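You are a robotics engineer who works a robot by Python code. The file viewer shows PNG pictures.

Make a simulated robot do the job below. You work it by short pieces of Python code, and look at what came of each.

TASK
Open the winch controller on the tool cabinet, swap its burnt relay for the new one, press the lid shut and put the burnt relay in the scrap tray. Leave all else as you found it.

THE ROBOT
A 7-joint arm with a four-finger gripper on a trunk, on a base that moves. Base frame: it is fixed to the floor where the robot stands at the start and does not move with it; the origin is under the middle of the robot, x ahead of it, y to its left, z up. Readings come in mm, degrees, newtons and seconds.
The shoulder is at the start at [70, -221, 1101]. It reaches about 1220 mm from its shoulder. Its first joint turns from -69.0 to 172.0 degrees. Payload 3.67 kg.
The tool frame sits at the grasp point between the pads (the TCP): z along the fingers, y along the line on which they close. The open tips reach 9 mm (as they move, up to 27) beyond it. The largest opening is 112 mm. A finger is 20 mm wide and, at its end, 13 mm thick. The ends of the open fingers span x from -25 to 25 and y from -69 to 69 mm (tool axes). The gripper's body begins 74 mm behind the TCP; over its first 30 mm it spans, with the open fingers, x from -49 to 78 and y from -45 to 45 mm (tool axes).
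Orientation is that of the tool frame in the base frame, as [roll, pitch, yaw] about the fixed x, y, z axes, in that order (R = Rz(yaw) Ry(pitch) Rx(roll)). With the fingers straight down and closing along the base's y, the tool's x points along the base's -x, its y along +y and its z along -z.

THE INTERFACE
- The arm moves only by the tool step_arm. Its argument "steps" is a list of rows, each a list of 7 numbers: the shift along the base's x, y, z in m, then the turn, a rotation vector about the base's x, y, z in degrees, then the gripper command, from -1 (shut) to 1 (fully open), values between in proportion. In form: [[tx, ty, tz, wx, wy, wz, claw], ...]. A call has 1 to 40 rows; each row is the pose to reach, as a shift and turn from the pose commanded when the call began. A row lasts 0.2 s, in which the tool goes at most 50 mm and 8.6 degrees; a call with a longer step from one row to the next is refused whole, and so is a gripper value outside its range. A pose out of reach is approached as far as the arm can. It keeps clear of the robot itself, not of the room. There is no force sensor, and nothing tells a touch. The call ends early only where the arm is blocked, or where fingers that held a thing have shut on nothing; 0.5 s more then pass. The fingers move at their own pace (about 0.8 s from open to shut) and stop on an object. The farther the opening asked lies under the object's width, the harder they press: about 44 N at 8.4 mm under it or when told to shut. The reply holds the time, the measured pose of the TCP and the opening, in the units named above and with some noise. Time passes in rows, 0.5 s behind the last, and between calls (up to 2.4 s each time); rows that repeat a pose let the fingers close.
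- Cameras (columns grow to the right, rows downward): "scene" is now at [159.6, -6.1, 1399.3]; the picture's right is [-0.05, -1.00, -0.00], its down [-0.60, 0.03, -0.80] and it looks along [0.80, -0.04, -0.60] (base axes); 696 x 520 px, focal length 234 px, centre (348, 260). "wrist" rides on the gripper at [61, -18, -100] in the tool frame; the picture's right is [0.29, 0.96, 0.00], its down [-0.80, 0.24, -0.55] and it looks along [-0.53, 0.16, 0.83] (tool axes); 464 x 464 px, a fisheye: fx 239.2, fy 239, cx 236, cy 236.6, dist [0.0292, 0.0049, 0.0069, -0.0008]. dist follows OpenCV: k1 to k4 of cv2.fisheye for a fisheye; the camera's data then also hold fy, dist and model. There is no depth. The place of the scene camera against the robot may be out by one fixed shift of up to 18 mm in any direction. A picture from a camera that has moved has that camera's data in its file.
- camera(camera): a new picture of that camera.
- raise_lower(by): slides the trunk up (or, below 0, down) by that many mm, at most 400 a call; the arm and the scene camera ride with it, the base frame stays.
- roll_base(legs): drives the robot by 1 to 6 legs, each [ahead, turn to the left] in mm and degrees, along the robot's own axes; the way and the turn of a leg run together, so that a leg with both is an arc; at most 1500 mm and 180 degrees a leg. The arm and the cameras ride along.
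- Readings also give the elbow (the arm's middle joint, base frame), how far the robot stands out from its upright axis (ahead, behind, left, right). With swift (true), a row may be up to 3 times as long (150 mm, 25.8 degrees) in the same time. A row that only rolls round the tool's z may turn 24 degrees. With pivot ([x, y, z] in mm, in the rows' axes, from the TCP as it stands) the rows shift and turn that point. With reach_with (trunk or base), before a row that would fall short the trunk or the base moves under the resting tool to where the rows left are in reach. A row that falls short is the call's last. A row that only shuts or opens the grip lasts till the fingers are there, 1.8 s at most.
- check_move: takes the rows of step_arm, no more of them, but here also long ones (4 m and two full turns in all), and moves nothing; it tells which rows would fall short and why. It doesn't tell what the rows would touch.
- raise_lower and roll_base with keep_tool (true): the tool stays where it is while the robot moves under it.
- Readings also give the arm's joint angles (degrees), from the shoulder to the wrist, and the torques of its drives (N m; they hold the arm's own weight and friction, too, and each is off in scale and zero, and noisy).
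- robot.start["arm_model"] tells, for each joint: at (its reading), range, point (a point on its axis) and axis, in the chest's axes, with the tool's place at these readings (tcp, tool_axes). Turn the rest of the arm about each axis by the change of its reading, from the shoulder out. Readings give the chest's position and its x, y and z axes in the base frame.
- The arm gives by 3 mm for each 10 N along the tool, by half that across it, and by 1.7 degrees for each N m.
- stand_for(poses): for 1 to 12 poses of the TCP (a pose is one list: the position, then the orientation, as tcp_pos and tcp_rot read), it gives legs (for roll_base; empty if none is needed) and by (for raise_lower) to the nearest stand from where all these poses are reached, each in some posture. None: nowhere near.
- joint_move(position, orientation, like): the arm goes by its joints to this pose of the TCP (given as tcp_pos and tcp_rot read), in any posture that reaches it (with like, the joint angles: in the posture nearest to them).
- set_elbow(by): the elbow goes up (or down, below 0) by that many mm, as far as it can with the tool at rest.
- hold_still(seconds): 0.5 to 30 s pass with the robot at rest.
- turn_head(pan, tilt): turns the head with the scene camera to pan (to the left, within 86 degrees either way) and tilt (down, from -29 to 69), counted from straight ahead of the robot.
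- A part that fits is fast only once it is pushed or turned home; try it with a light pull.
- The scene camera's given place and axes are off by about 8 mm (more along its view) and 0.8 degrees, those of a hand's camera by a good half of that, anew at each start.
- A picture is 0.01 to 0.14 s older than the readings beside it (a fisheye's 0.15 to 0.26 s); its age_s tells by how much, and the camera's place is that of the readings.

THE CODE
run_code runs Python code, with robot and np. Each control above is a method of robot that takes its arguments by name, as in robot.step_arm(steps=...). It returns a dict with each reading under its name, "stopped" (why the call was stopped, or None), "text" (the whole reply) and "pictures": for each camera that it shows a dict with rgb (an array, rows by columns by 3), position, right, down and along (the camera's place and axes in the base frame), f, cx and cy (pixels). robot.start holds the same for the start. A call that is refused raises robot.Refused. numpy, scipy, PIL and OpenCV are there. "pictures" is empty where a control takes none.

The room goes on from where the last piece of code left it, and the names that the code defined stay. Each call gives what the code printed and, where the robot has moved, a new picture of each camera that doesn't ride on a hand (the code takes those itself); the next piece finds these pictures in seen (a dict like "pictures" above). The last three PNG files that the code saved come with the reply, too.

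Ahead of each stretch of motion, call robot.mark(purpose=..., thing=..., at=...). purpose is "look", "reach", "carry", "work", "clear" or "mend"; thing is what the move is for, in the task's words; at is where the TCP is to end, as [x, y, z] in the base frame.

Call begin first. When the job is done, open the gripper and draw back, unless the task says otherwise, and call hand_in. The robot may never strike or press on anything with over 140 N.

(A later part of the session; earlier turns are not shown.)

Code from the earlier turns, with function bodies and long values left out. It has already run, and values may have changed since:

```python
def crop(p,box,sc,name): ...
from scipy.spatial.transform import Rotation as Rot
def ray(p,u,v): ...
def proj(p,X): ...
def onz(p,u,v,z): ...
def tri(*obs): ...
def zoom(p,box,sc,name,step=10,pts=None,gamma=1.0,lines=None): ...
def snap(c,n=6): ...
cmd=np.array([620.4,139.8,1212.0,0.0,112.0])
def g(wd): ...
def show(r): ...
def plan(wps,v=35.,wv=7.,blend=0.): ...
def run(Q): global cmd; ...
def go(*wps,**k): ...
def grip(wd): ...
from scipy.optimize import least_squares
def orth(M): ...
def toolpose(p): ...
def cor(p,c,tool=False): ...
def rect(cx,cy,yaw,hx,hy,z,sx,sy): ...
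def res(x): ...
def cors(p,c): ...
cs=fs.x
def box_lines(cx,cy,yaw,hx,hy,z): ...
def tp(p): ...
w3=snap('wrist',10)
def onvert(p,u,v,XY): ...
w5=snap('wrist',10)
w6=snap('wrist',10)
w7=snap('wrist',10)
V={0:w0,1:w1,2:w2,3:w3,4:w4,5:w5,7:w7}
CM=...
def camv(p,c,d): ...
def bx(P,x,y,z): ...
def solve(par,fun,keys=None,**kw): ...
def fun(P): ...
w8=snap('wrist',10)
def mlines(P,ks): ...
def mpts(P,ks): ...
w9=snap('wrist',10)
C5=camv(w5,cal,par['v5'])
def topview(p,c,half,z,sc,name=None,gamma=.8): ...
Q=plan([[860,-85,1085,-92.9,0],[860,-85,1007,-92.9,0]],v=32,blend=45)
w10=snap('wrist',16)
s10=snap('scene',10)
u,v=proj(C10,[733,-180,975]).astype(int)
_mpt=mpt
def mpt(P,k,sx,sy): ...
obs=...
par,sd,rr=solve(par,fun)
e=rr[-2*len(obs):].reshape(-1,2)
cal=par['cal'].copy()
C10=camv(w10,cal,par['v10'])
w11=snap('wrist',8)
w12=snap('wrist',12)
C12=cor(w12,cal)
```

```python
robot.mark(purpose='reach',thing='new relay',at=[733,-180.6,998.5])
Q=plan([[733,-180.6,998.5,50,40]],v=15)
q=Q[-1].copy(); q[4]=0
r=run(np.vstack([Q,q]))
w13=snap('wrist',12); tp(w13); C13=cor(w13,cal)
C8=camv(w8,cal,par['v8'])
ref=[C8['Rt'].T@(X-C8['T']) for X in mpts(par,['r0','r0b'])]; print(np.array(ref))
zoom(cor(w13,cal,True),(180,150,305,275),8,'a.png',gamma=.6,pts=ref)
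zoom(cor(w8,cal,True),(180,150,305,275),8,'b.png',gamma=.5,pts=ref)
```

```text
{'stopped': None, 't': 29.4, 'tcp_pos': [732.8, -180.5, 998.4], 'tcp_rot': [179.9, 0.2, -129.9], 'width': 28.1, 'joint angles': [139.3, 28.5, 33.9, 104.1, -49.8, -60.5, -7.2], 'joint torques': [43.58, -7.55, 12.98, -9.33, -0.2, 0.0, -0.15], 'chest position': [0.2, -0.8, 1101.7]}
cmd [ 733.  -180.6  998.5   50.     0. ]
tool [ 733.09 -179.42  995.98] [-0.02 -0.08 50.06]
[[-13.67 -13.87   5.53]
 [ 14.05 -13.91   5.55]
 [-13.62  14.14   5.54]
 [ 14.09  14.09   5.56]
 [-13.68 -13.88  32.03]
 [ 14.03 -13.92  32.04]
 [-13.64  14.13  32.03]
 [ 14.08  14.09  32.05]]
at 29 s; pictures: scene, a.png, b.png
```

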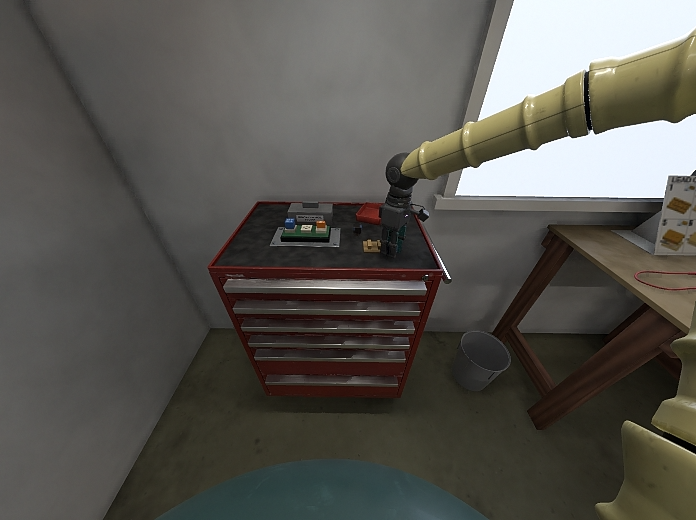

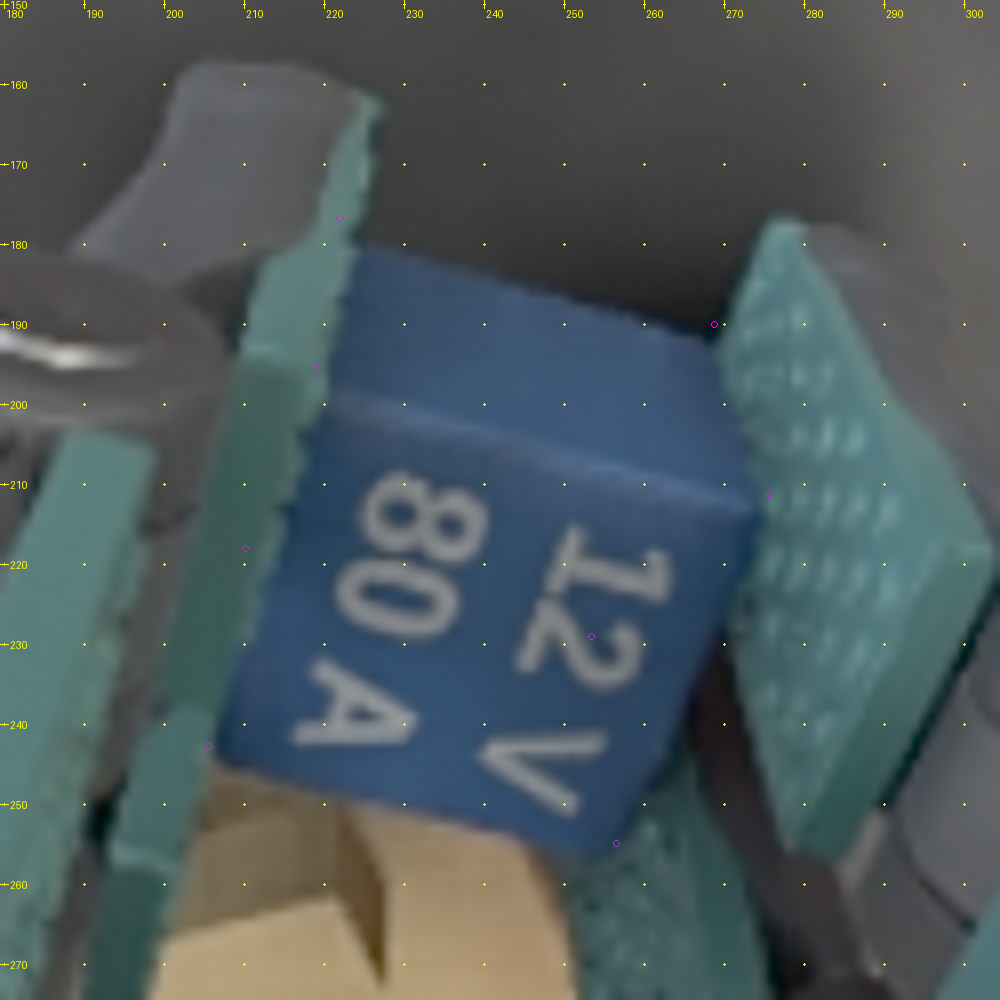

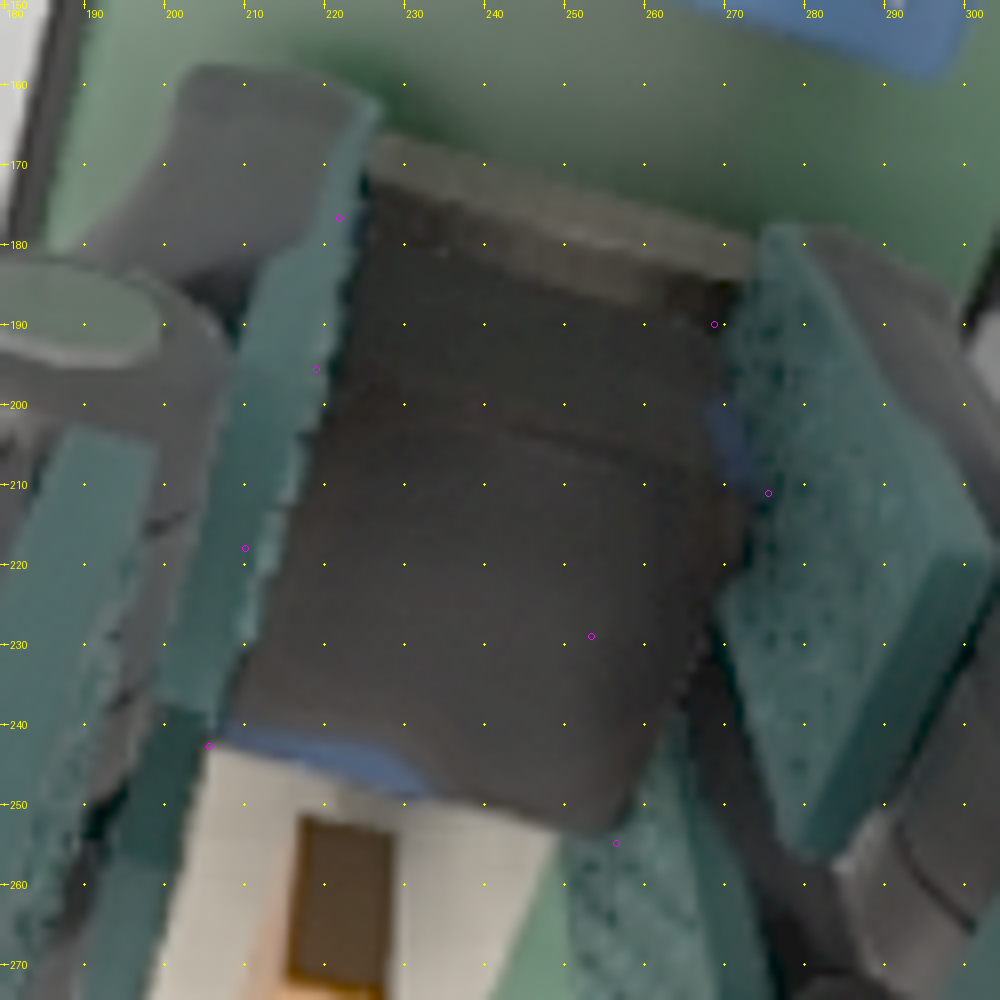

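```python
from scipy.ndimage import map_coordinates, gaussian_filter
def samp(p,X,sig=0,ch=0):
    uv=proj(p,X); im=p['rgb'][...,ch].astype(float)
    if sig: im=gaussian_filter(im,sig)
    return map_coordinates(im,[uv[...,1],uv[...,0]],order=1)
aa=np.arange(-11.5,11.6,.35); GA,GB=[m.ravel() for m in np.meshgrid(aa,aa)]
def lab(x,y,yaw,z):
    a=np.radians(yaw); return np.stack([x+GA*np.cos(a)-GB*np.sin(a),y+GA*np.sin(a)+GB*np.cos(a),z+0*GA],1)
nz=lambda a:(a-a.mean())/a.std()
c1=mpt(par,'r1',0,0); tmpl=nz(samp(C8,lab(c1[0],c1[1],par['box'][2],c1[2]),.7))
def fitlab(C,x0):
    q=dict(C); q['rgb']=gaussian_filter(C['rgb'].astype(float),(.6,.6,0))
    f=least_squares(lambda x:nz(samp(q,lab(*x)))-tmpl,np.array(x0,float),diff_step=None,x_scale=1); return f.x,np.sqrt(np.mean(f.fun**2))
def inhand(C):
    T,R=toolpose(C) if 'T' not in C else (C['T'],C['Rt'])
    X=T+R@[-.5,0,5.5]; yaw=np.degrees(np.arctan2(R[1,1],R[0,1]))
    x,e=fitlab(C,[X[0],X[1],yaw,X[2]]); return R.T@(x[[0,1,3]]-T),x[2]-yaw,e
print(fitlab(camv(w7,cal,par['v7']),[c1[0],c1[1],-2.9,c1[2]]),c1)
print(fitlab(C12,[733,-180.6,140,992.4]))
print(inhand(camv(w13,cal,np.zeros(6))))
robot.mark(purpose='carry',thing='new relay',at=[845.6,90.8,1043])
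r=go([733,-180.6,1065,50,0],[845.6,90.8,1090,-92.9,0],[845.6,90.8,1043,-92.9,0],v=25,wv=8,blend=25)
w14=snap('wrist',12); tp(w14); C14=camv(w14,cal,np.zeros(6)); print(inhand(C14))
zoom(C14,(130,0,400,340),3.6,'a.png',step=20,gamma=.7,pts=mpts(par,['p','b','s0','s1','r1']))
```

```text
(array([ 848.88,  144.58,   -2.95, 1019.35]), np.float64(0.2589933420995036)) [ 848.81  144.71 1020.11]
(array([ 733.59, -179.97,  140.24,  991.82]), np.float64(0.36915855908880196))
(array([-0.92,  0.1 ,  4.46]), np.float64(-0.19785469356659746), np.float64(0.3860789562941115))
{'stopped': None, 't': 34.5, 'tcp_pos': [845.7, 91.6, 1044.5], 'tcp_rot': [180.0, -0.1, 87.3], 'width': 28.1, 'joint angles': [137.3, -13.4, 18.6, 72.1, -3.5, -63.5, 116.8], 'joint torques': [50.51, 13.57, 0.99, -15.03, -0.14, 0.11, -0.17], 'chest position': [1.1, -0.5, 1099.3]}
cmd [ 845.6   90.8 1043.   -92.9    0. ]
tool [ 847.16   92.26 1042.32] [  0.1    0.2  -92.66]
(array([-1.26,  0.19,  4.97]), np.float64(-0.17320937078754506), np.float64(0.42528849939709246))
at 34 s; pictures: scene, a.png
```

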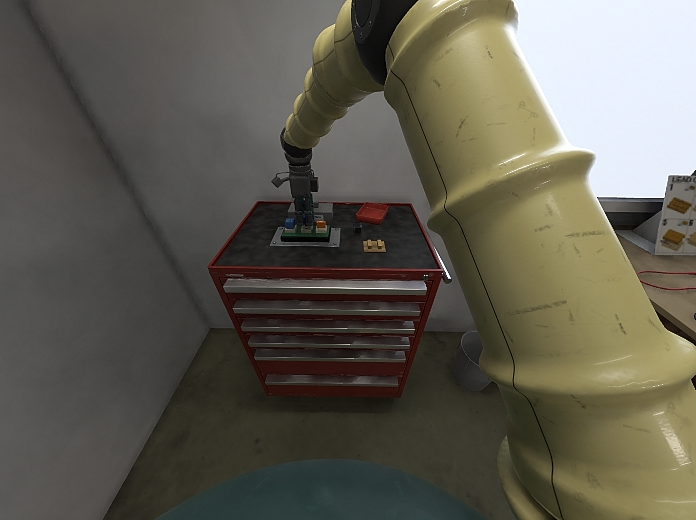

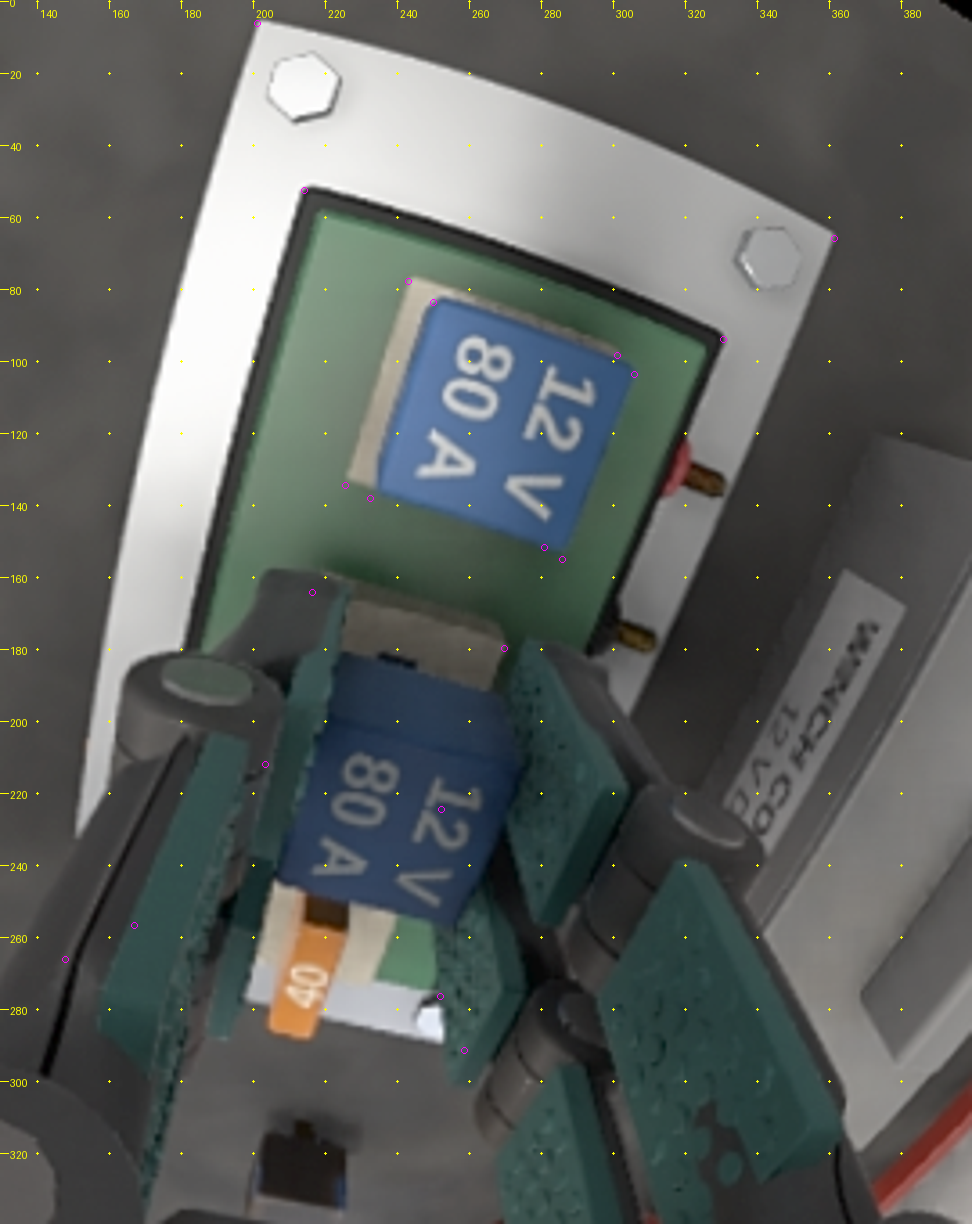

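```python
def edgepts(C,A,B,t0,t1,n=14,rad=3.0):
    out=[]; im=C['rgb'].astype(float); s=np.arange(-rad-1,rad+1.01,.25)
    for t in np.linspace(t0,t1,n):
        X=A+(B-A)*t; uv=proj(C,X); d=proj(C,X+(B-A)*1e-3)-uv; d/=np.linalg.norm(d); nn=np.array([-d[1],d[0]])
        if not(5<uv[0]<458 and 5<uv[1]<458): continue
        pr=np.mean([[map_coordinates(im[...,c],[uv[1]+s*nn[1]+k*d[1],uv[0]+s*nn[0]+k*d[0]],order=1) for c in range(3)] for k in(-1,0,1)],0)
        gr=np.linalg.norm(gaussian_filter(pr,(0,2),order=(0,1),mode='nearest'),axis=0); i=np.argmax(gr[4:-4])+4
        if i in(4,len(s)-5) or gr[i]<1.2: continue
        o=s[i]+.25*.5*(gr[i-1]-gr[i+1])/(gr[i-1]-2*gr[i]+gr[i+1]); out.append((X,uv+o*nn,nn))
    return out
E_open=[('p',(-1,1),(1,1),.05,.95),('p',(-1,1),(-1,-1),.02,.45),('p',(1,1),(1,-1),.02,.45),('b',(-1,1),(1,1),.05,.95),('b',(1,1),(1,-1),.02,.14),('s1',(-1,1),(-1,-1),.1,.9),('s1',(-1,1),(1,1),.05,.4),('r1',(-1,-1),(1,-1),.15,.85),('r1',(1,1),(1,-1),.15,.85)]
def loc(p,E=E_open):
    d=np.zeros(6)
    for rad in(3.5,2,1.5):
        C=camv(p,cal,d); pts=sum([edgepts(C,mpt(par,k,*a),mpt(par,k,*b),t0,t1,rad=rad) for k,a,b,t0,t1 in E],[])
        X,U,N=[np.array(z) for z in zip(*pts)]
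        f=least_squares(lambda d:np.r_[d[:3]/1.2,d[3:]/.07,((proj(camv(p,cal,d),X)-U)*N).sum(1)/.6],d,loss='soft_l1'); d=f.x
    C=camv(p,cal,d); print('T',C['T'],Rot.from_matrix(C['Rt']@np.diag([-1,1,-1])).as_euler('xyz',degrees=True),len(X),round(f.fun[6:].std()*.6,2)); return C
L8=loc(w8); L7=loc(w7); L9=loc(w9); L14=loc(w14)
def relpos(L):
    h=inhand(L); print('in hand',h); print('relay top',L['T']+L['Rt']@h[0],'pins',L['T']+L['Rt']@(h[0]+[0,0,36]),'target',mpt(par,'r0',0,0),'good',fitlab(L,[c1[0],c1[1],-2.9,c1[2]]),c1)
relpos(L14); print(fitlab(L8,[c1[0],c1[1],-2.9,c1[2]]))
print('slots',onz(L9,239.8,164.7,993.6),onz(L9,246.3,177.2,993.6))
zoom(L14,(180,150,305,275),8,'a.png',gamma=.6,pts=mpts(par,['s0']))
```

```text
T [ 845.59   90.06 1025.84] [  0.04   0.03 -92.93] 121 0.27
T [ 848.24   92.75 1073.52] [ -0.09   0.03 -93.31] 125 0.24
T [ 846.93   91.18 1082.41] [ -0.04  -0.19 -92.89] 120 0.31
T [ 847.02   91.16 1042.76] [  0.11   0.22 -92.63] 126 0.28
in hand (array([-1.26,  0.19,  4.98]), np.float64(-0.17647797257698095), np.float64(0.42522903897673886))
relay top [ 847.16   89.91 1037.78] pins [ 847.23   90.04 1001.78] target [ 845.85   90.32 1020.11] good (array([ 848.67,  144.6 ,   -2.9 , 1020.08]), np.float64(0.14599659103028423)) [ 848.81  144.71 1020.11]
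(array([ 848.64,  144.66,   -2.84, 1020.29]), np.float64(0.03170249724706585))
slots [846.66  98.96 993.6 ] [854.36  89.96 993.6 ]
at 34 s; pictures: a.png
```

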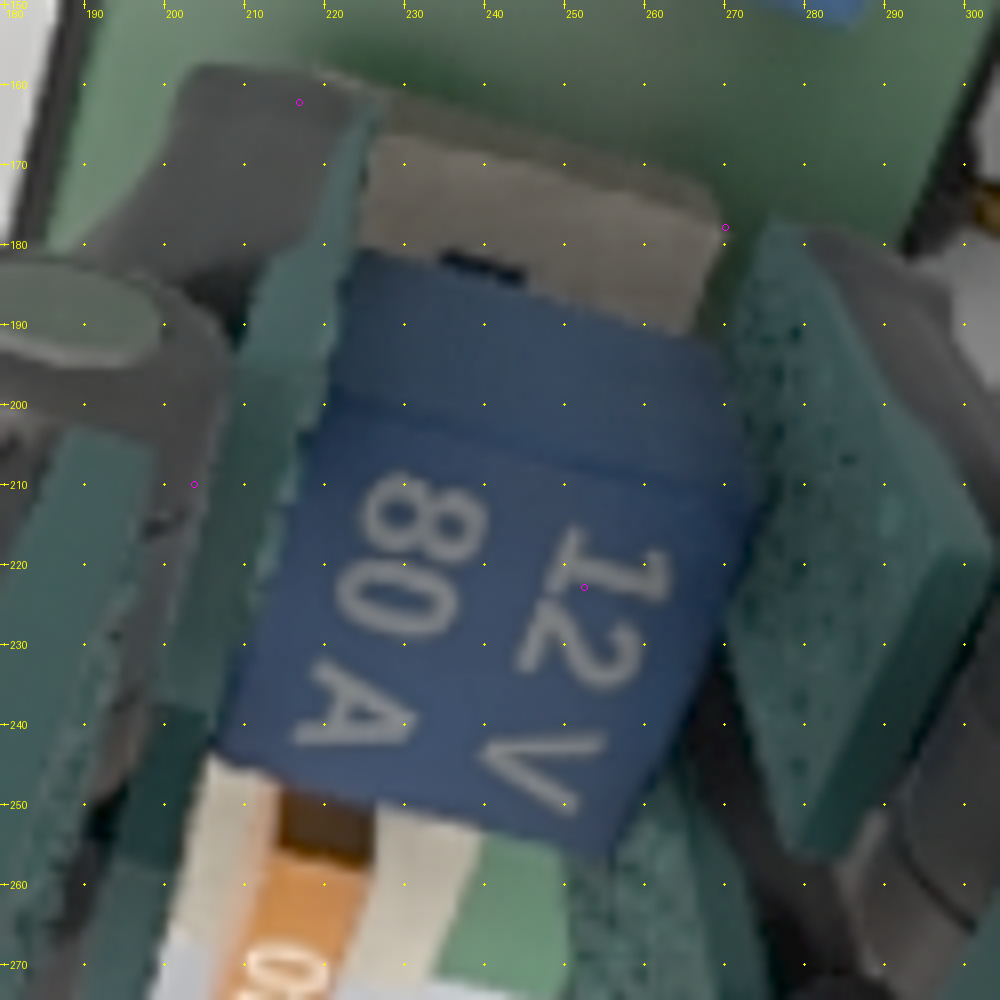

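```python
robot.mark(purpose='carry',thing='new relay',at=[844.6,91.1,1037])
r=run([[844.8,91.05,1040,-92.95,0],[844.6,91.1,1037,-92.95,0]])
w15=snap('wrist',12); L15=loc(w15); relpos(L15)
```

```text
{'stopped': None, 't': 35.2, 'tcp_pos': [845.3, 90.3, 1038.8], 'tcp_rot': [180.0, -0.1, 87.3], 'width': 28.1, 'joint angles': [137.2, -13.4, 18.5, 72.6, -3.4, -62.8, 116.8], 'joint torques': [50.52, 12.77, 0.94, -15.15, -0.19, 0.1, -0.15], 'chest position': [1.2, -0.4, 1099.3]}
cmd [ 844.6    91.1  1037.    -92.95    0.  ]
T [ 845.73   91.6  1037.27] [  0.13   0.17 -92.65] 125 0.31
in hand (array([-1.23,  0.18,  4.93]), np.float64(-0.17992739907761957), np.float64(0.41779906332541095))
relay top [ 845.86   90.37 1032.34] pins [845.95  90.47 996.34] target [ 845.85   90.32 1020.11] good (array([ 848.63,  144.67,   -2.87, 1020.38]), np.float64(0.11030532272400377)) [ 848.81  144.71 1020.11]
at 35 s; pictures: scene
```

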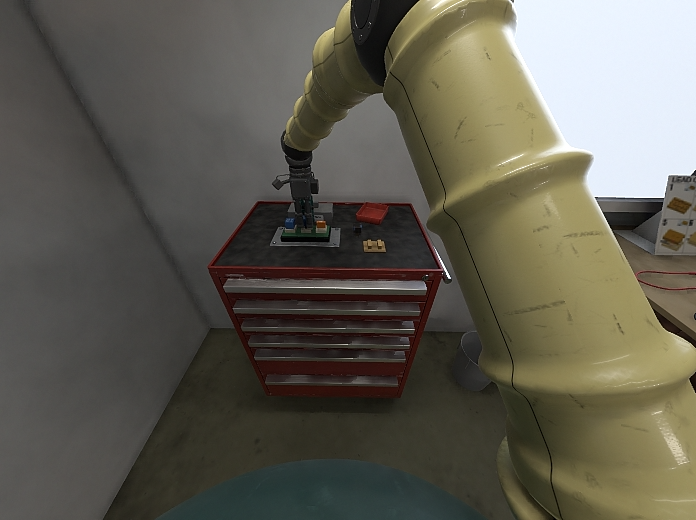

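```python
robot.mark(purpose='work',thing='new relay',at=[844.6,91.1,1025])
r=run([[844.6,91.1,z,-92.95,0] for z in(1034,1031,1028,1025,1022,1019,1016.5,1015)])
w16=snap('wrist',12); L16=loc(w16); relpos(L16)
zoom(L16,(180,150,305,275),8,'a.png',gamma=.6,pts=mpts(par,['s0','r0']))
```

```text
{'stopped': None, 't': 36.9, 'tcp_pos': [844.5, 89.7, 1026.3], 'tcp_rot': [179.9, 0.0, 87.3], 'width': 28.1, 'joint angles': [136.3, -13.8, 18.1, 72.8, -3.4, -61.9, 116.7], 'joint torques': [32.26, 6.76, 2.37, -6.59, 0.78, 0.65, -0.15], 'chest position': [-1.6, -1.3, 1100.2]}
cmd [ 844.6    91.1  1015.    -92.95    0.  ]
T [ 845.43   90.59 1024.41] [  0.22  -0.06 -92.72] 122 0.28
in hand (array([-1.16,  0.16,  4.79]), np.float64(-0.18822949806244926), np.float64(0.4208848313249419))
relay top [ 845.56   89.42 1019.62] pins [845.69  89.37 983.62] target [ 845.85   90.32 1020.11] good (array([ 848.65,  144.7 ,   -2.81, 1020.4 ]), np.float64(0.08669635432157483)) [ 848.81  144.71 1020.11]
at 37 s; pictures: scene, a.png
```

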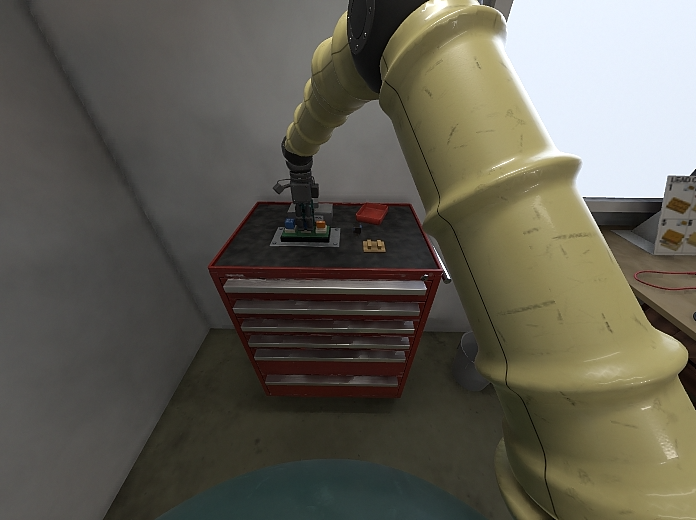

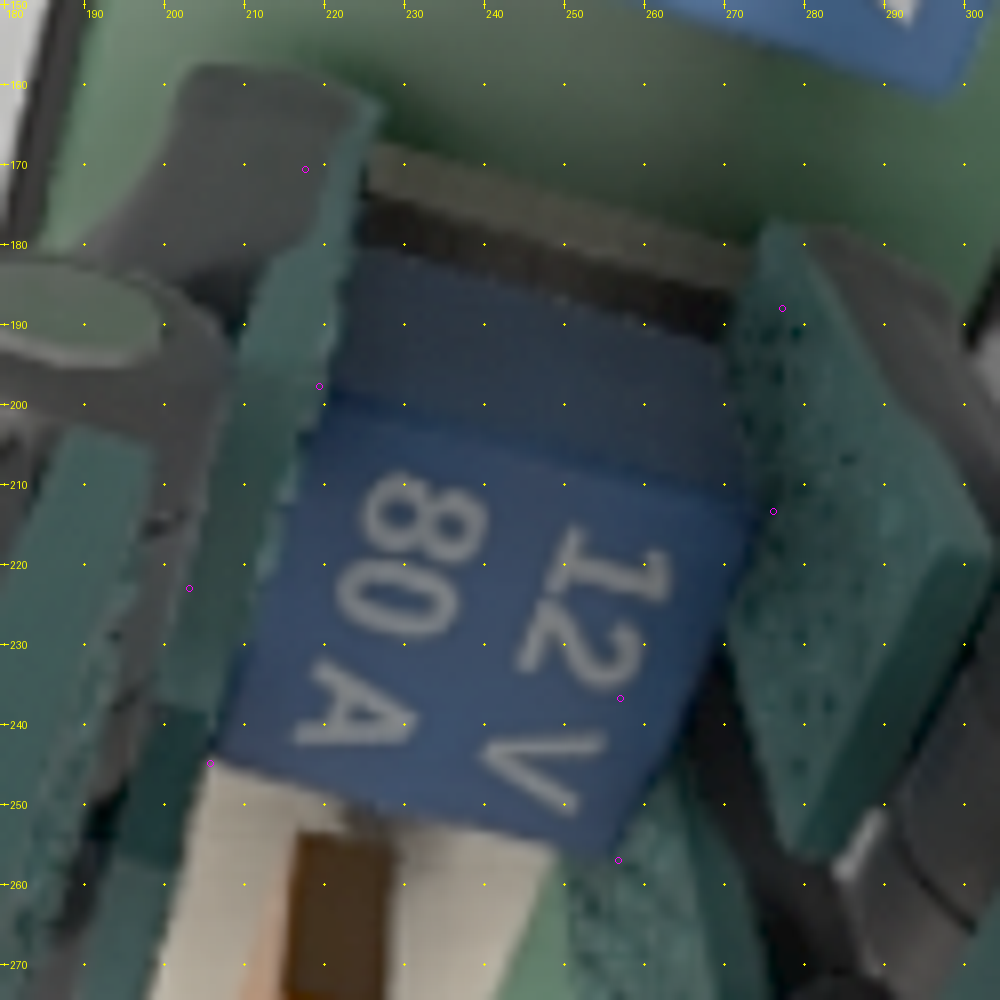

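```python
robot.mark(purpose='work',thing='new relay',at=[844.6,91.1,1027])
r=run([[844.6,91.1,z,-92.95,0] for z in(1020,1024.5,1027)])
w17=snap('wrist',12); L17=loc(w17); relpos(L17)
```

```text
{'stopped': None, 't': 37.7, 'tcp_pos': [844.6, 89.7, 1026.3], 'tcp_rot': [180.0, 0.0, 87.3], 'width': 28.1, 'joint angles': [136.6, -13.8, 18.0, 73.0, -3.2, -61.9, 116.6], 'joint torques': [51.8, 11.87, 2.3, -16.1, 0.45, 0.35, -0.2], 'chest position': [0.6, -0.1, 1100.5]}
cmd [ 844.6    91.1  1027.    -92.95    0.  ]
T [ 845.57   90.52 1024.24] [  0.1    0.03 -92.65] 122 0.27
in hand (array([-1.22,  0.18,  4.9 ]), np.float64(-0.1384812251325651), np.float64(0.4287153555366242))
relay top [ 845.7    89.3  1019.34] pins [845.77  89.32 983.34] target [ 845.85   90.32 1020.11] good (array([ 848.66,  144.65,   -2.77, 1020.31]), np.float64(0.08008482659952165)) [ 848.81  144.71 1020.11]
at 38 s; pictures: scene
```

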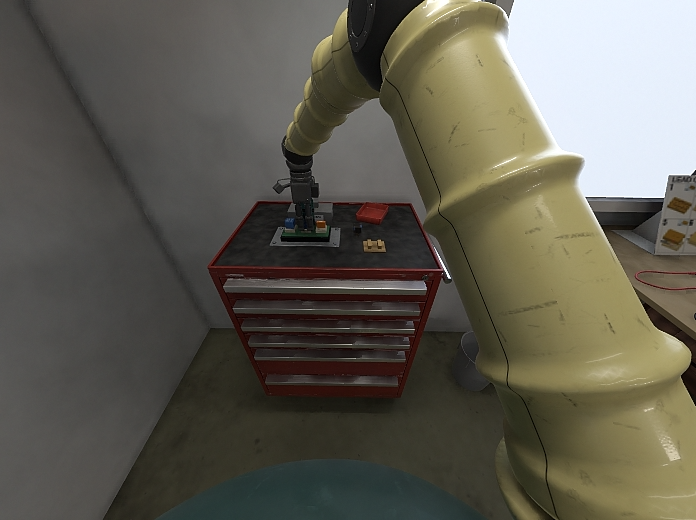

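```python
r=run([[844.6,91.1,1029.5,-92.95,0]])
w18=snap('wrist',12); L18=loc(w18); relpos(L18)
```

```text
{'stopped': None, 't': 38.2, 'tcp_pos': [844.6, 89.7, 1026.3], 'tcp_rot': [-179.9, 0.0, 87.3], 'width': 28.1, 'joint angles': [136.6, -13.8, 18.0, 72.9, -3.2, -62.0, 116.6], 'joint torques': [56.09, 13.03, 2.17, -19.35, 0.38, 0.28, -0.21], 'chest position': [1.0, -0.0, 1100.7]}
cmd [ 844.6    91.1  1029.5   -92.95    0.  ]
T [ 845.65   90.54 1024.24] [ -0.01   0.01 -92.63] 122 0.27
in hand (array([-1.21,  0.18,  4.89]), np.float64(-0.11338428932592937), np.float64(0.4247930545707134))
relay top [ 845.77   89.32 1019.36] pins [845.76  89.32 983.36] target [ 845.85   90.32 1020.11] good (array([ 848.66,  144.67,   -2.77, 1020.29]), np.float64(0.07729250439505571)) [ 848.81  144.71 1020.11]
at 38 s; pictures: scene
```

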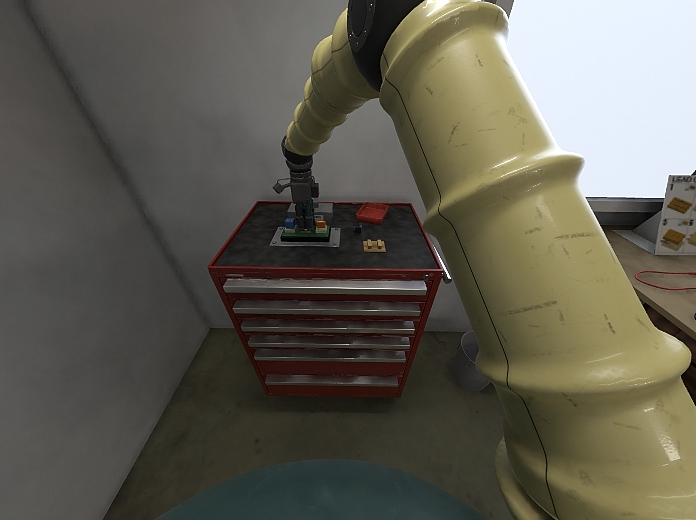

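```python
C6=camv(w6,cal,np.zeros(6)); C6['position']=C6['position']+(camv(w5,cal,par['v5'])['T']-C6['T'])
pp=np.array([onz(C6,u,v,1008.4) for u,v in((205,45),(350,96.7),(251.3,305.7))]); lc=(pp[0]+pp[2])/2; print(pp,lc)
robot.mark(purpose='clear',thing='new relay',at=[844.6,91.1,1026])
run([[844.6,91.1,1026,-92.95,20],[844.6,91.1,1026,-92.95,46]])
robot.mark(purpose='reach',thing='winch controller lid',at=[973.6,86,1039.8])
r=go([844.6,91.1,1080,-92.95,46],[973.6,86,1090,-93.1,44],[973.6,86,1039.8,-93.1,34],v=26,blend=22)
grip(0)
w19=snap('wrist',12); tp(w19)
zoom(w19,(0,0,400,340),3.2,'a.png',step=20,gamma=.7)
```

```text
[[ 939.46  168.41 1008.4 ]
 [1016.74  165.07 1008.4 ]
 [1008.33    3.6  1008.4 ]] [ 973.9   86.  1008.4]
{'stopped': None, 't': 38.9, 'tcp_pos': [845.1, 92.2, 1027.2], 'tcp_rot': [-179.9, 0.1, 87.0], 'width': 46.1, 'joint angles': [136.7, -14.0, 17.9, 73.0, -3.0, -62.0, 116.9], 'joint torques': [49.56, 13.82, 0.3, -14.75, -0.29, 0.07, -0.16], 'chest position': [0.4, 0.2, 1100.9]}
cmd [ 844.6    91.1  1026.    -92.95   46.  ]
{'stopped': None, 't': 41.5, 'tcp_pos': [972.5, 87.4, 1040.1], 'tcp_rot': [-179.9, 0.0, 86.8], 'width': 32.7, 'joint angles': [119.3, -15.0, 13.6, 38.8, -4.7, -79.6, 113.5], 'joint torques': [58.36, 9.03, 0.75, -15.54, -0.28, 0.18, -0.16], 'chest position': [0.9, -0.6, 1101.8]}
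cmd [ 973.6   86.  1039.8  -93.1   34. ]
{'stopped': None, 't': 42.2, 'tcp_pos': [972.9, 87.2, 1039.8], 'tcp_rot': [-179.8, 0.0, 86.8], 'width': 13.9, 'joint angles': [119.2, -15.0, 13.6, 38.7, -4.7, -79.8, 113.5], 'joint torques': [58.95, 8.35, 0.27, -16.08, -0.33, -0.06, -0.12], 'chest position': [1.1, -0.6, 1101.8]}
cmd [ 973.6   86.  1039.8  -93.1    0. ]
tool [ 973.65   87.96 1038.01] [ -0.41   0.06 -93.04]
at 42 s; pictures: scene, a.png
```

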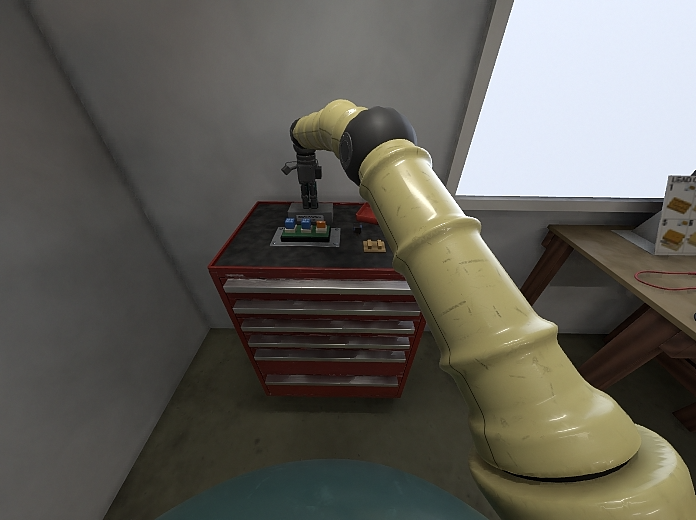

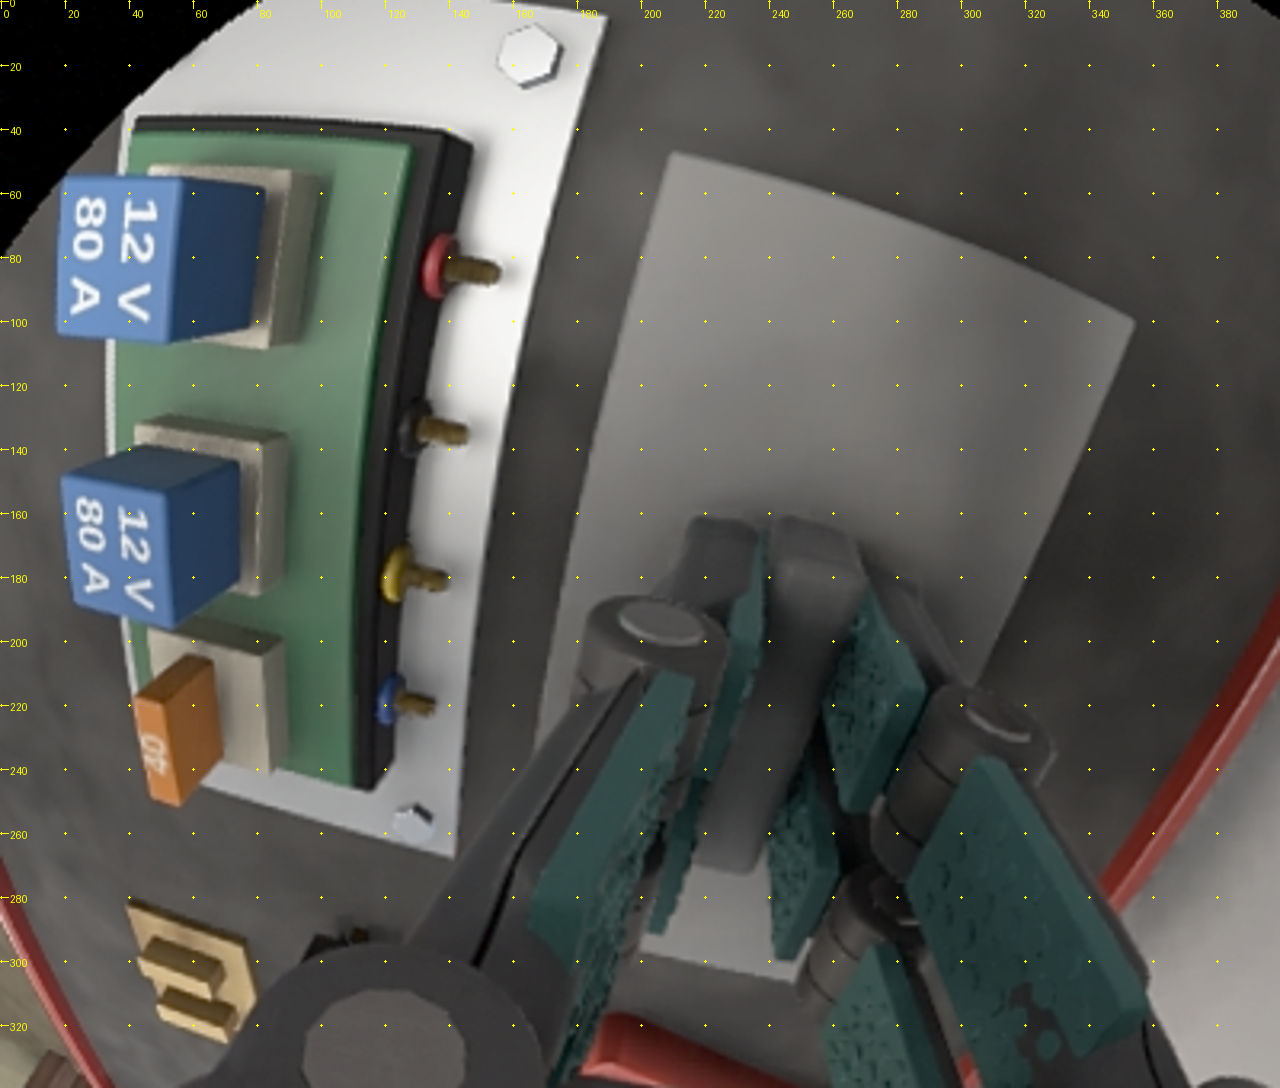

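```python
robot.mark(purpose='carry',thing='winch controller lid',at=[845.3,94,1071])
r=go([973.6,86,1128,-93.1,0],[845.3,94,1128,-92.9,0],[845.3,94,1071,-92.9,0],v=24,blend=25)
w20=snap('wrist',12)
E_pl=[('p',(-1,1),(1,1),.05,.5),('p',(-1,1),(1,1),.5,.95),('p',(-1,1),(-1,-1),.02,.4),('p',(-1,1),(-1,-1),.4,.75),('p',(1,1),(1,-1),.01,.05)]
E_lid=[('l',(-1,1),(1,1),.05,.95),('l',(-1,1),(-1,-1),.02,.6),('l',(1,1),(1,-1),.02,.4),('l',(-1,-1),(1,-1),.45,.85)]
def lidloc(L):
    P=dict(par); P['box']=par['box'].copy(); P['l']=par['l'].copy()
    x=np.r_[L['T'][:2]+[.44,-1.55],par['box'][2],L['T'][2]-30]
    h=par['l']
    def pt(x,a): return rect(x[0],x[1],x[2],h[0],h[1],x[3],*a)
    for rad in(3.5,2,1.5):
        D=[]
        for k,a,b,t0,t1 in E_lid:
            A,B_=pt(x,a),pt(x,b)
            for X,U,N in edgepts(L,A,B_,t0,t1,rad=rad):
                t=np.linalg.norm(X-A)/np.linalg.norm(B_-A); D.append((np.array(a)*(1-t)+np.array(b)*t,U,N))
        f=least_squares(lambda x:[(proj(L,pt(x,a))-U)@N/.5 for a,U,N in D],x,loss='soft_l1'); x=f.x
    print('lid x,y,yaw,z',x,len(D),f.fun.std()*.5); return x
L3=loc(w3,E_pl); lid0=lidloc(L3)
L20=loc(w20,E_pl); print(lidloc(L20)-lid0)
zoom(L20,(130,0,400,340),3,'a.png',step=20,gamma=.7,pts=mpts(par,['p']))
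```

```text
{'stopped': None, 't': 45.0, 'tcp_pos': [845.6, 93.5, 1072.3], 'tcp_rot': [-179.9, 0.0, 86.8], 'width': 13.9, 'joint angles': [138.4, -13.6, 18.6, 70.5, -2.8, -66.3, 116.9], 'joint torques': [50.32, 13.08, 0.84, -16.01, -0.15, 0.06, -0.09], 'chest position': [-0.5, -0.6, 1102.4]}
cmd [ 845.3   94.  1071.   -92.9    0. ]
T [ 846.1    94.31 1060.89] [ -0.01   0.02 -92.82] 70 0.14
lid x,y,yaw,z [ 846.32   92.89   -2.85 1031.42] 56 0.13999236909062543
T [ 845.2    95.42 1072.1 ] [ -0.24  -0.05 -93.01] 70 0.15
lid x,y,yaw,z [ 845.29   93.92   -2.96 1042.85] 56 0.14102525596594656
[-1.03  1.03 -0.11 11.44]
at 45 s; pictures: scene, a.png
```

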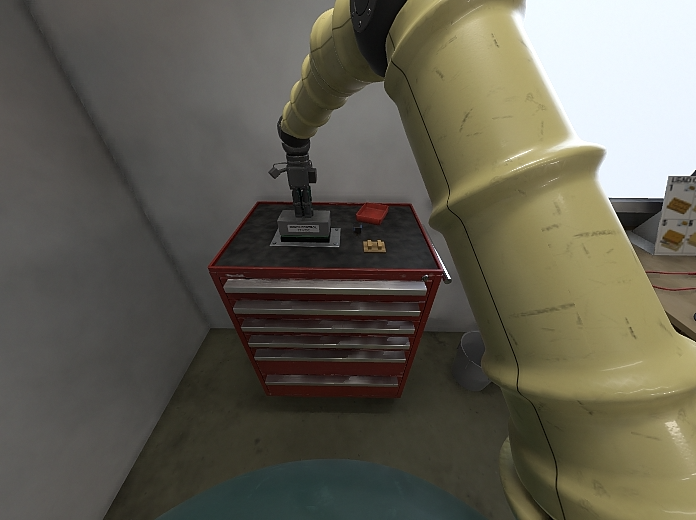

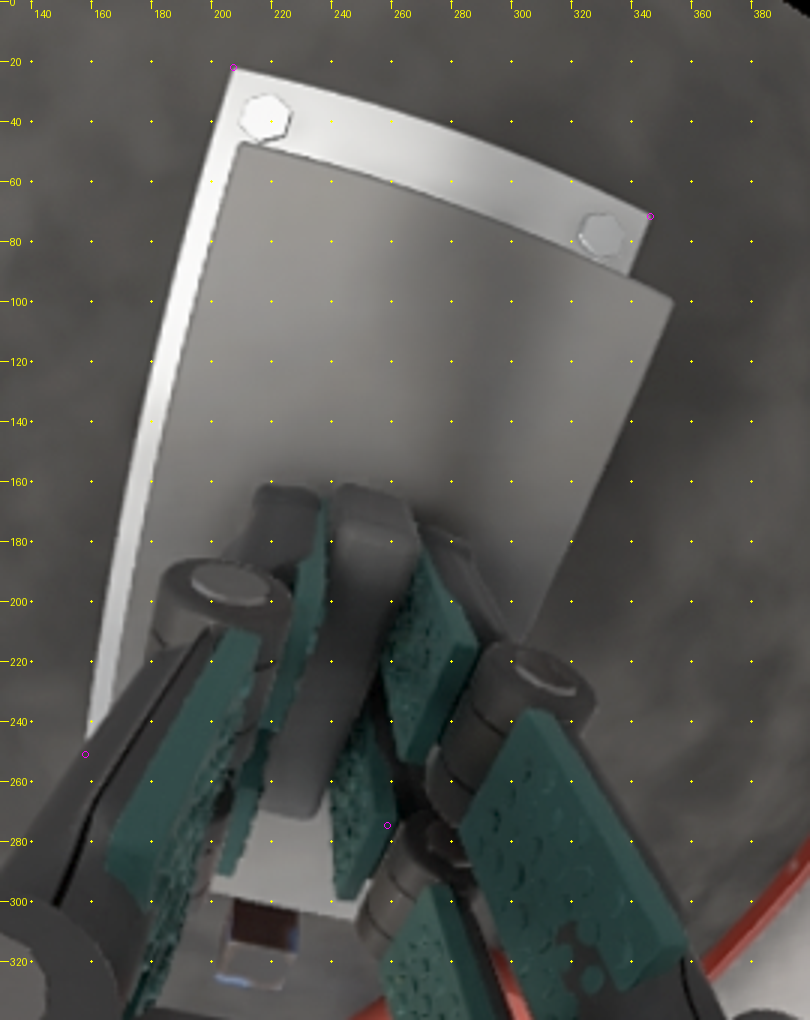

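```python
robot.mark(purpose='work',thing='winch controller lid',at=[846.3,93.1,1060])
r=run([[846.3,93.1,z,-92.8,0] for z in(1069,1066,1063,1060,1057,1054,1051,1048.5,1047)])
w21=snap('wrist',12); L21=loc(w21,E_pl); print(lidloc(L21)-lid0)
```

```text
{'stopped': None, 't': 47.1, 'tcp_pos': [845.5, 92.7, 1062.4], 'tcp_rot': [-179.9, 0.0, 86.9], 'width': 13.9, 'joint angles': [137.6, -13.8, 18.2, 70.5, -2.6, -65.6, 116.7], 'joint torques': [25.73, 7.87, -1.22, -2.01, -0.71, 0.91, -0.19], 'chest position': [-2.0, -0.5, 1102.1]}
cmd [ 846.3   93.1 1047.   -92.8    0. ]
T [ 845.84   94.46 1060.71] [ -0.12  -0.02 -93.01] 70 0.16
lid x,y,yaw,z [ 846.01   93.     -2.94 1031.49] 56 0.13397738877300927
[-0.31  0.11 -0.09  0.07]
at 47 s; pictures: scene
```

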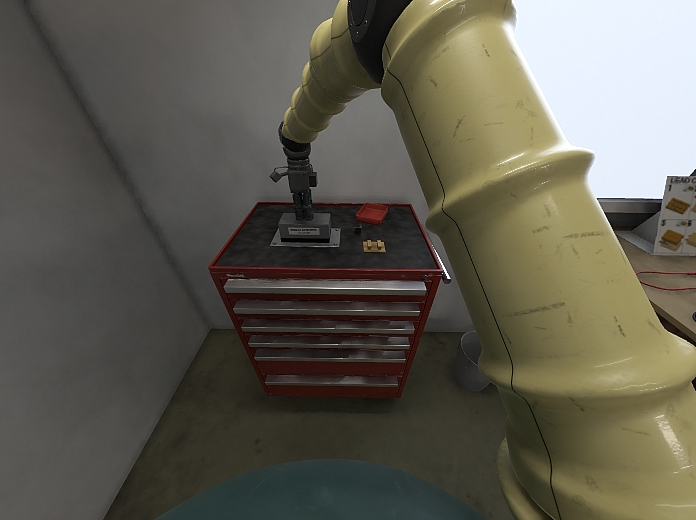

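```python
robot.mark(purpose='work',thing='winch controller lid',at=[846.3,93.1,1064.7])
r=run([[846.3,93.1,z,-92.8,0] for z in(1053,1059,1063,1064.7)])
w22=snap('wrist',12); L22=loc(w22,E_pl); print(lidloc(L22)-lid0)
```

```text
{'stopped': None, 't': 48.2, 'tcp_pos': [845.5, 92.7, 1062.4], 'tcp_rot': [-179.9, 0.0, 86.9], 'width': 13.9, 'joint angles': [138.0, -13.8, 18.2, 71.0, -2.4, -65.4, 116.6], 'joint torques': [56.07, 16.87, -0.44, -20.28, -0.46, 0.89, -0.24], 'chest position': [-0.4, -0.4, 1102.3]}
cmd [ 846.3   93.1 1064.7  -92.8    0. ]
T [ 845.92   94.45 1060.71] [ -0.1   -0.02 -93.01] 70 0.16
lid x,y,yaw,z [ 846.08   93.     -2.95 1031.49] 56 0.13154648866737934
[-0.24  0.11 -0.09  0.07]
at 48 s; pictures: scene
```

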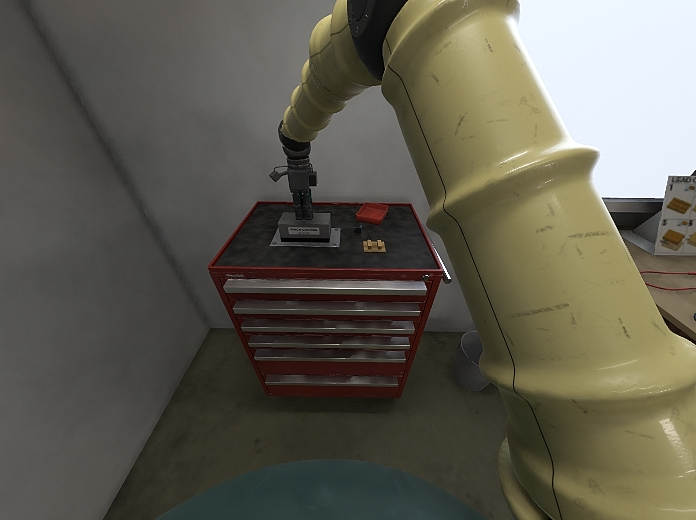

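```python
robot.mark(purpose='clear',thing='winch controller lid',at=[846.3,93.1,1061.5])
run([[846.3,93.5,1061.5,-92.8,0],[846.3,93.5,1061.5,-92.8,40]])
robot.mark(purpose='reach',thing='burnt relay',at=[860,-85.5,999])
r=go([846.3,93.5,1098,-92.9,44],[860,-85.5,1075,-92.9,50],[860,-85.5,999,-92.9,46],v=28,blend=28)
grip(0)
w23=snap('wrist',12); tp(w23); C23=camv(w23,cal,np.zeros(6))
print('tray',np.array([onz(C12,u,v,984) for u,v in((72,277),(0,268),(35,319))]))
tc=(996,-154,-24)
zoom(C23,(100,0,464,360),3,'a.png',step=20,gamma=.7,lines=box_lines(*tc,60,48,984))
zoom(C12,(0,230,130,350),7,'b.png',step=20,gamma=.7,lines=box_lines(*tc,60,48,984)+box_lines(*tc,57,45,959))
print(robot.check_move(steps=[[0,0,.06,0,0,0,-1],[.136,-.069,.06,0,0,-21,-1],[.136,-.069,.003,0,0,-21,-1]])['text'])
```

```text
{'stopped': None, 't': 49.1, 'tcp_pos': [847.5, 93.4, 1062.7], 'tcp_rot': [-179.9, 0.0, 86.9], 'width': 39.4, 'joint angles': [137.9, -13.8, 18.1, 70.8, -2.4, -65.5, 116.6], 'joint torques': [49.25, 13.19, 0.5, -14.51, -0.15, 0.04, -0.1], 'chest position': [-0.6, -0.5, 1102.6]}
cmd [ 846.3   93.5 1061.5  -92.8   40. ]
{'stopped': None, 't': 51.9, 'tcp_pos': [857.6, -85.1, 998.3], 'tcp_rot': [-179.9, -0.1, 86.9], 'width': 47.7, 'joint angles': [136.7, -2.4, 12.6, 80.9, -8.1, -56.6, 108.4], 'joint torques': [50.33, 4.48, 1.7, -14.06, -0.28, 0.12, -0.2], 'chest position': [-0.7, -0.6, 1102.4]}
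cmd [860.  -85.5 999.  -92.9  46. ]
{'stopped': None, 't': 52.7, 'tcp_pos': [858.6, -85.3, 998.7], 'tcp_rot': [-179.9, -0.1, 86.9], 'width': 0.0, 'joint angles': [136.6, -2.4, 12.5, 80.8, -8.1, -56.7, 108.3], 'joint torques': [51.52, 5.11, 1.96, -13.98, -0.2, 0.02, -0.12], 'chest position': [-0.6, -0.6, 1102.4]}
cmd [860.  -85.5 999.  -92.9   0. ]
tool [859.29 -85.12 995.62] [ -0.16   0.13 -92.93]
tray [[ 917.21 -169.73  984.  ]
 [1026.53 -219.83  984.  ]
 [1063.62 -133.3   984.  ]]
every row is in reach
at 53 s; pictures: scene, a.png, b.png
```

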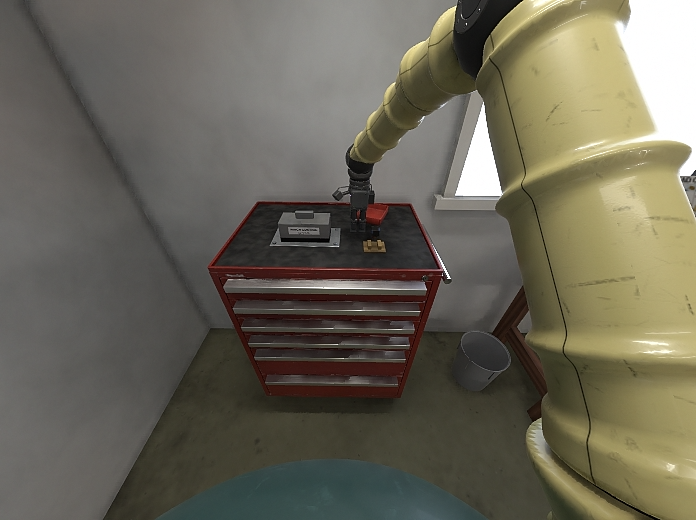

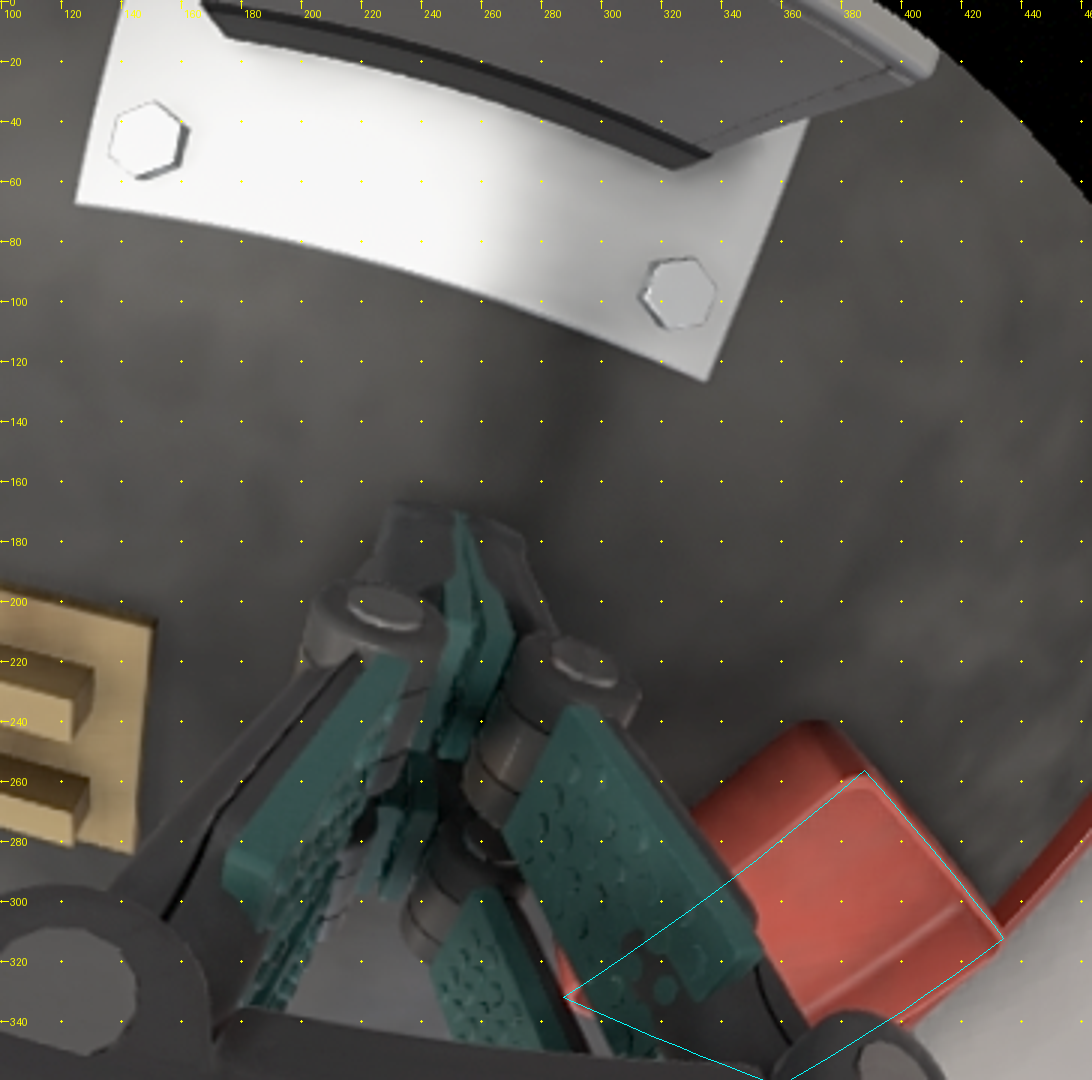

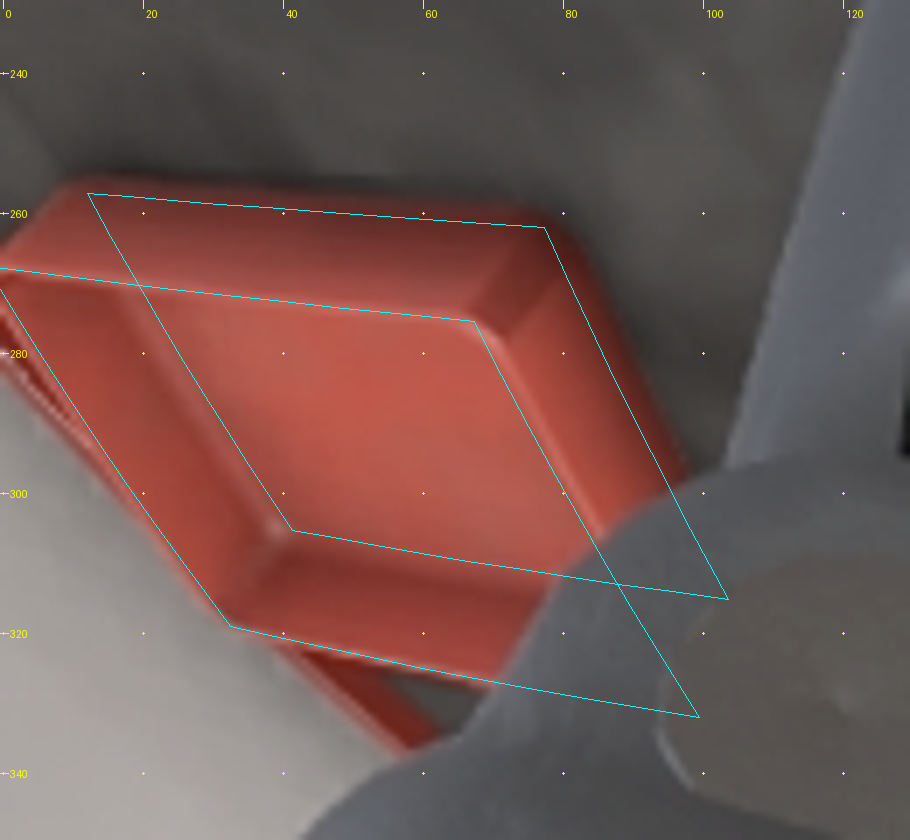

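```python
s23=snap('scene',16); S23=cors(s23,cs)
zoom(S23,(335,195,405,260),15,'a.png',gamma=.55)
zoom(w23,(140,240,330,360),6,'b.png',gamma=.55)
print(r['pictures'].keys())
if 'scene' in r['pictures']: zoom(r['pictures']['scene'],(335,195,405,260),12,'c.png',gamma=.55)
```

```text
dict_keys([])
at 53 s; pictures: a.png, b.png
```

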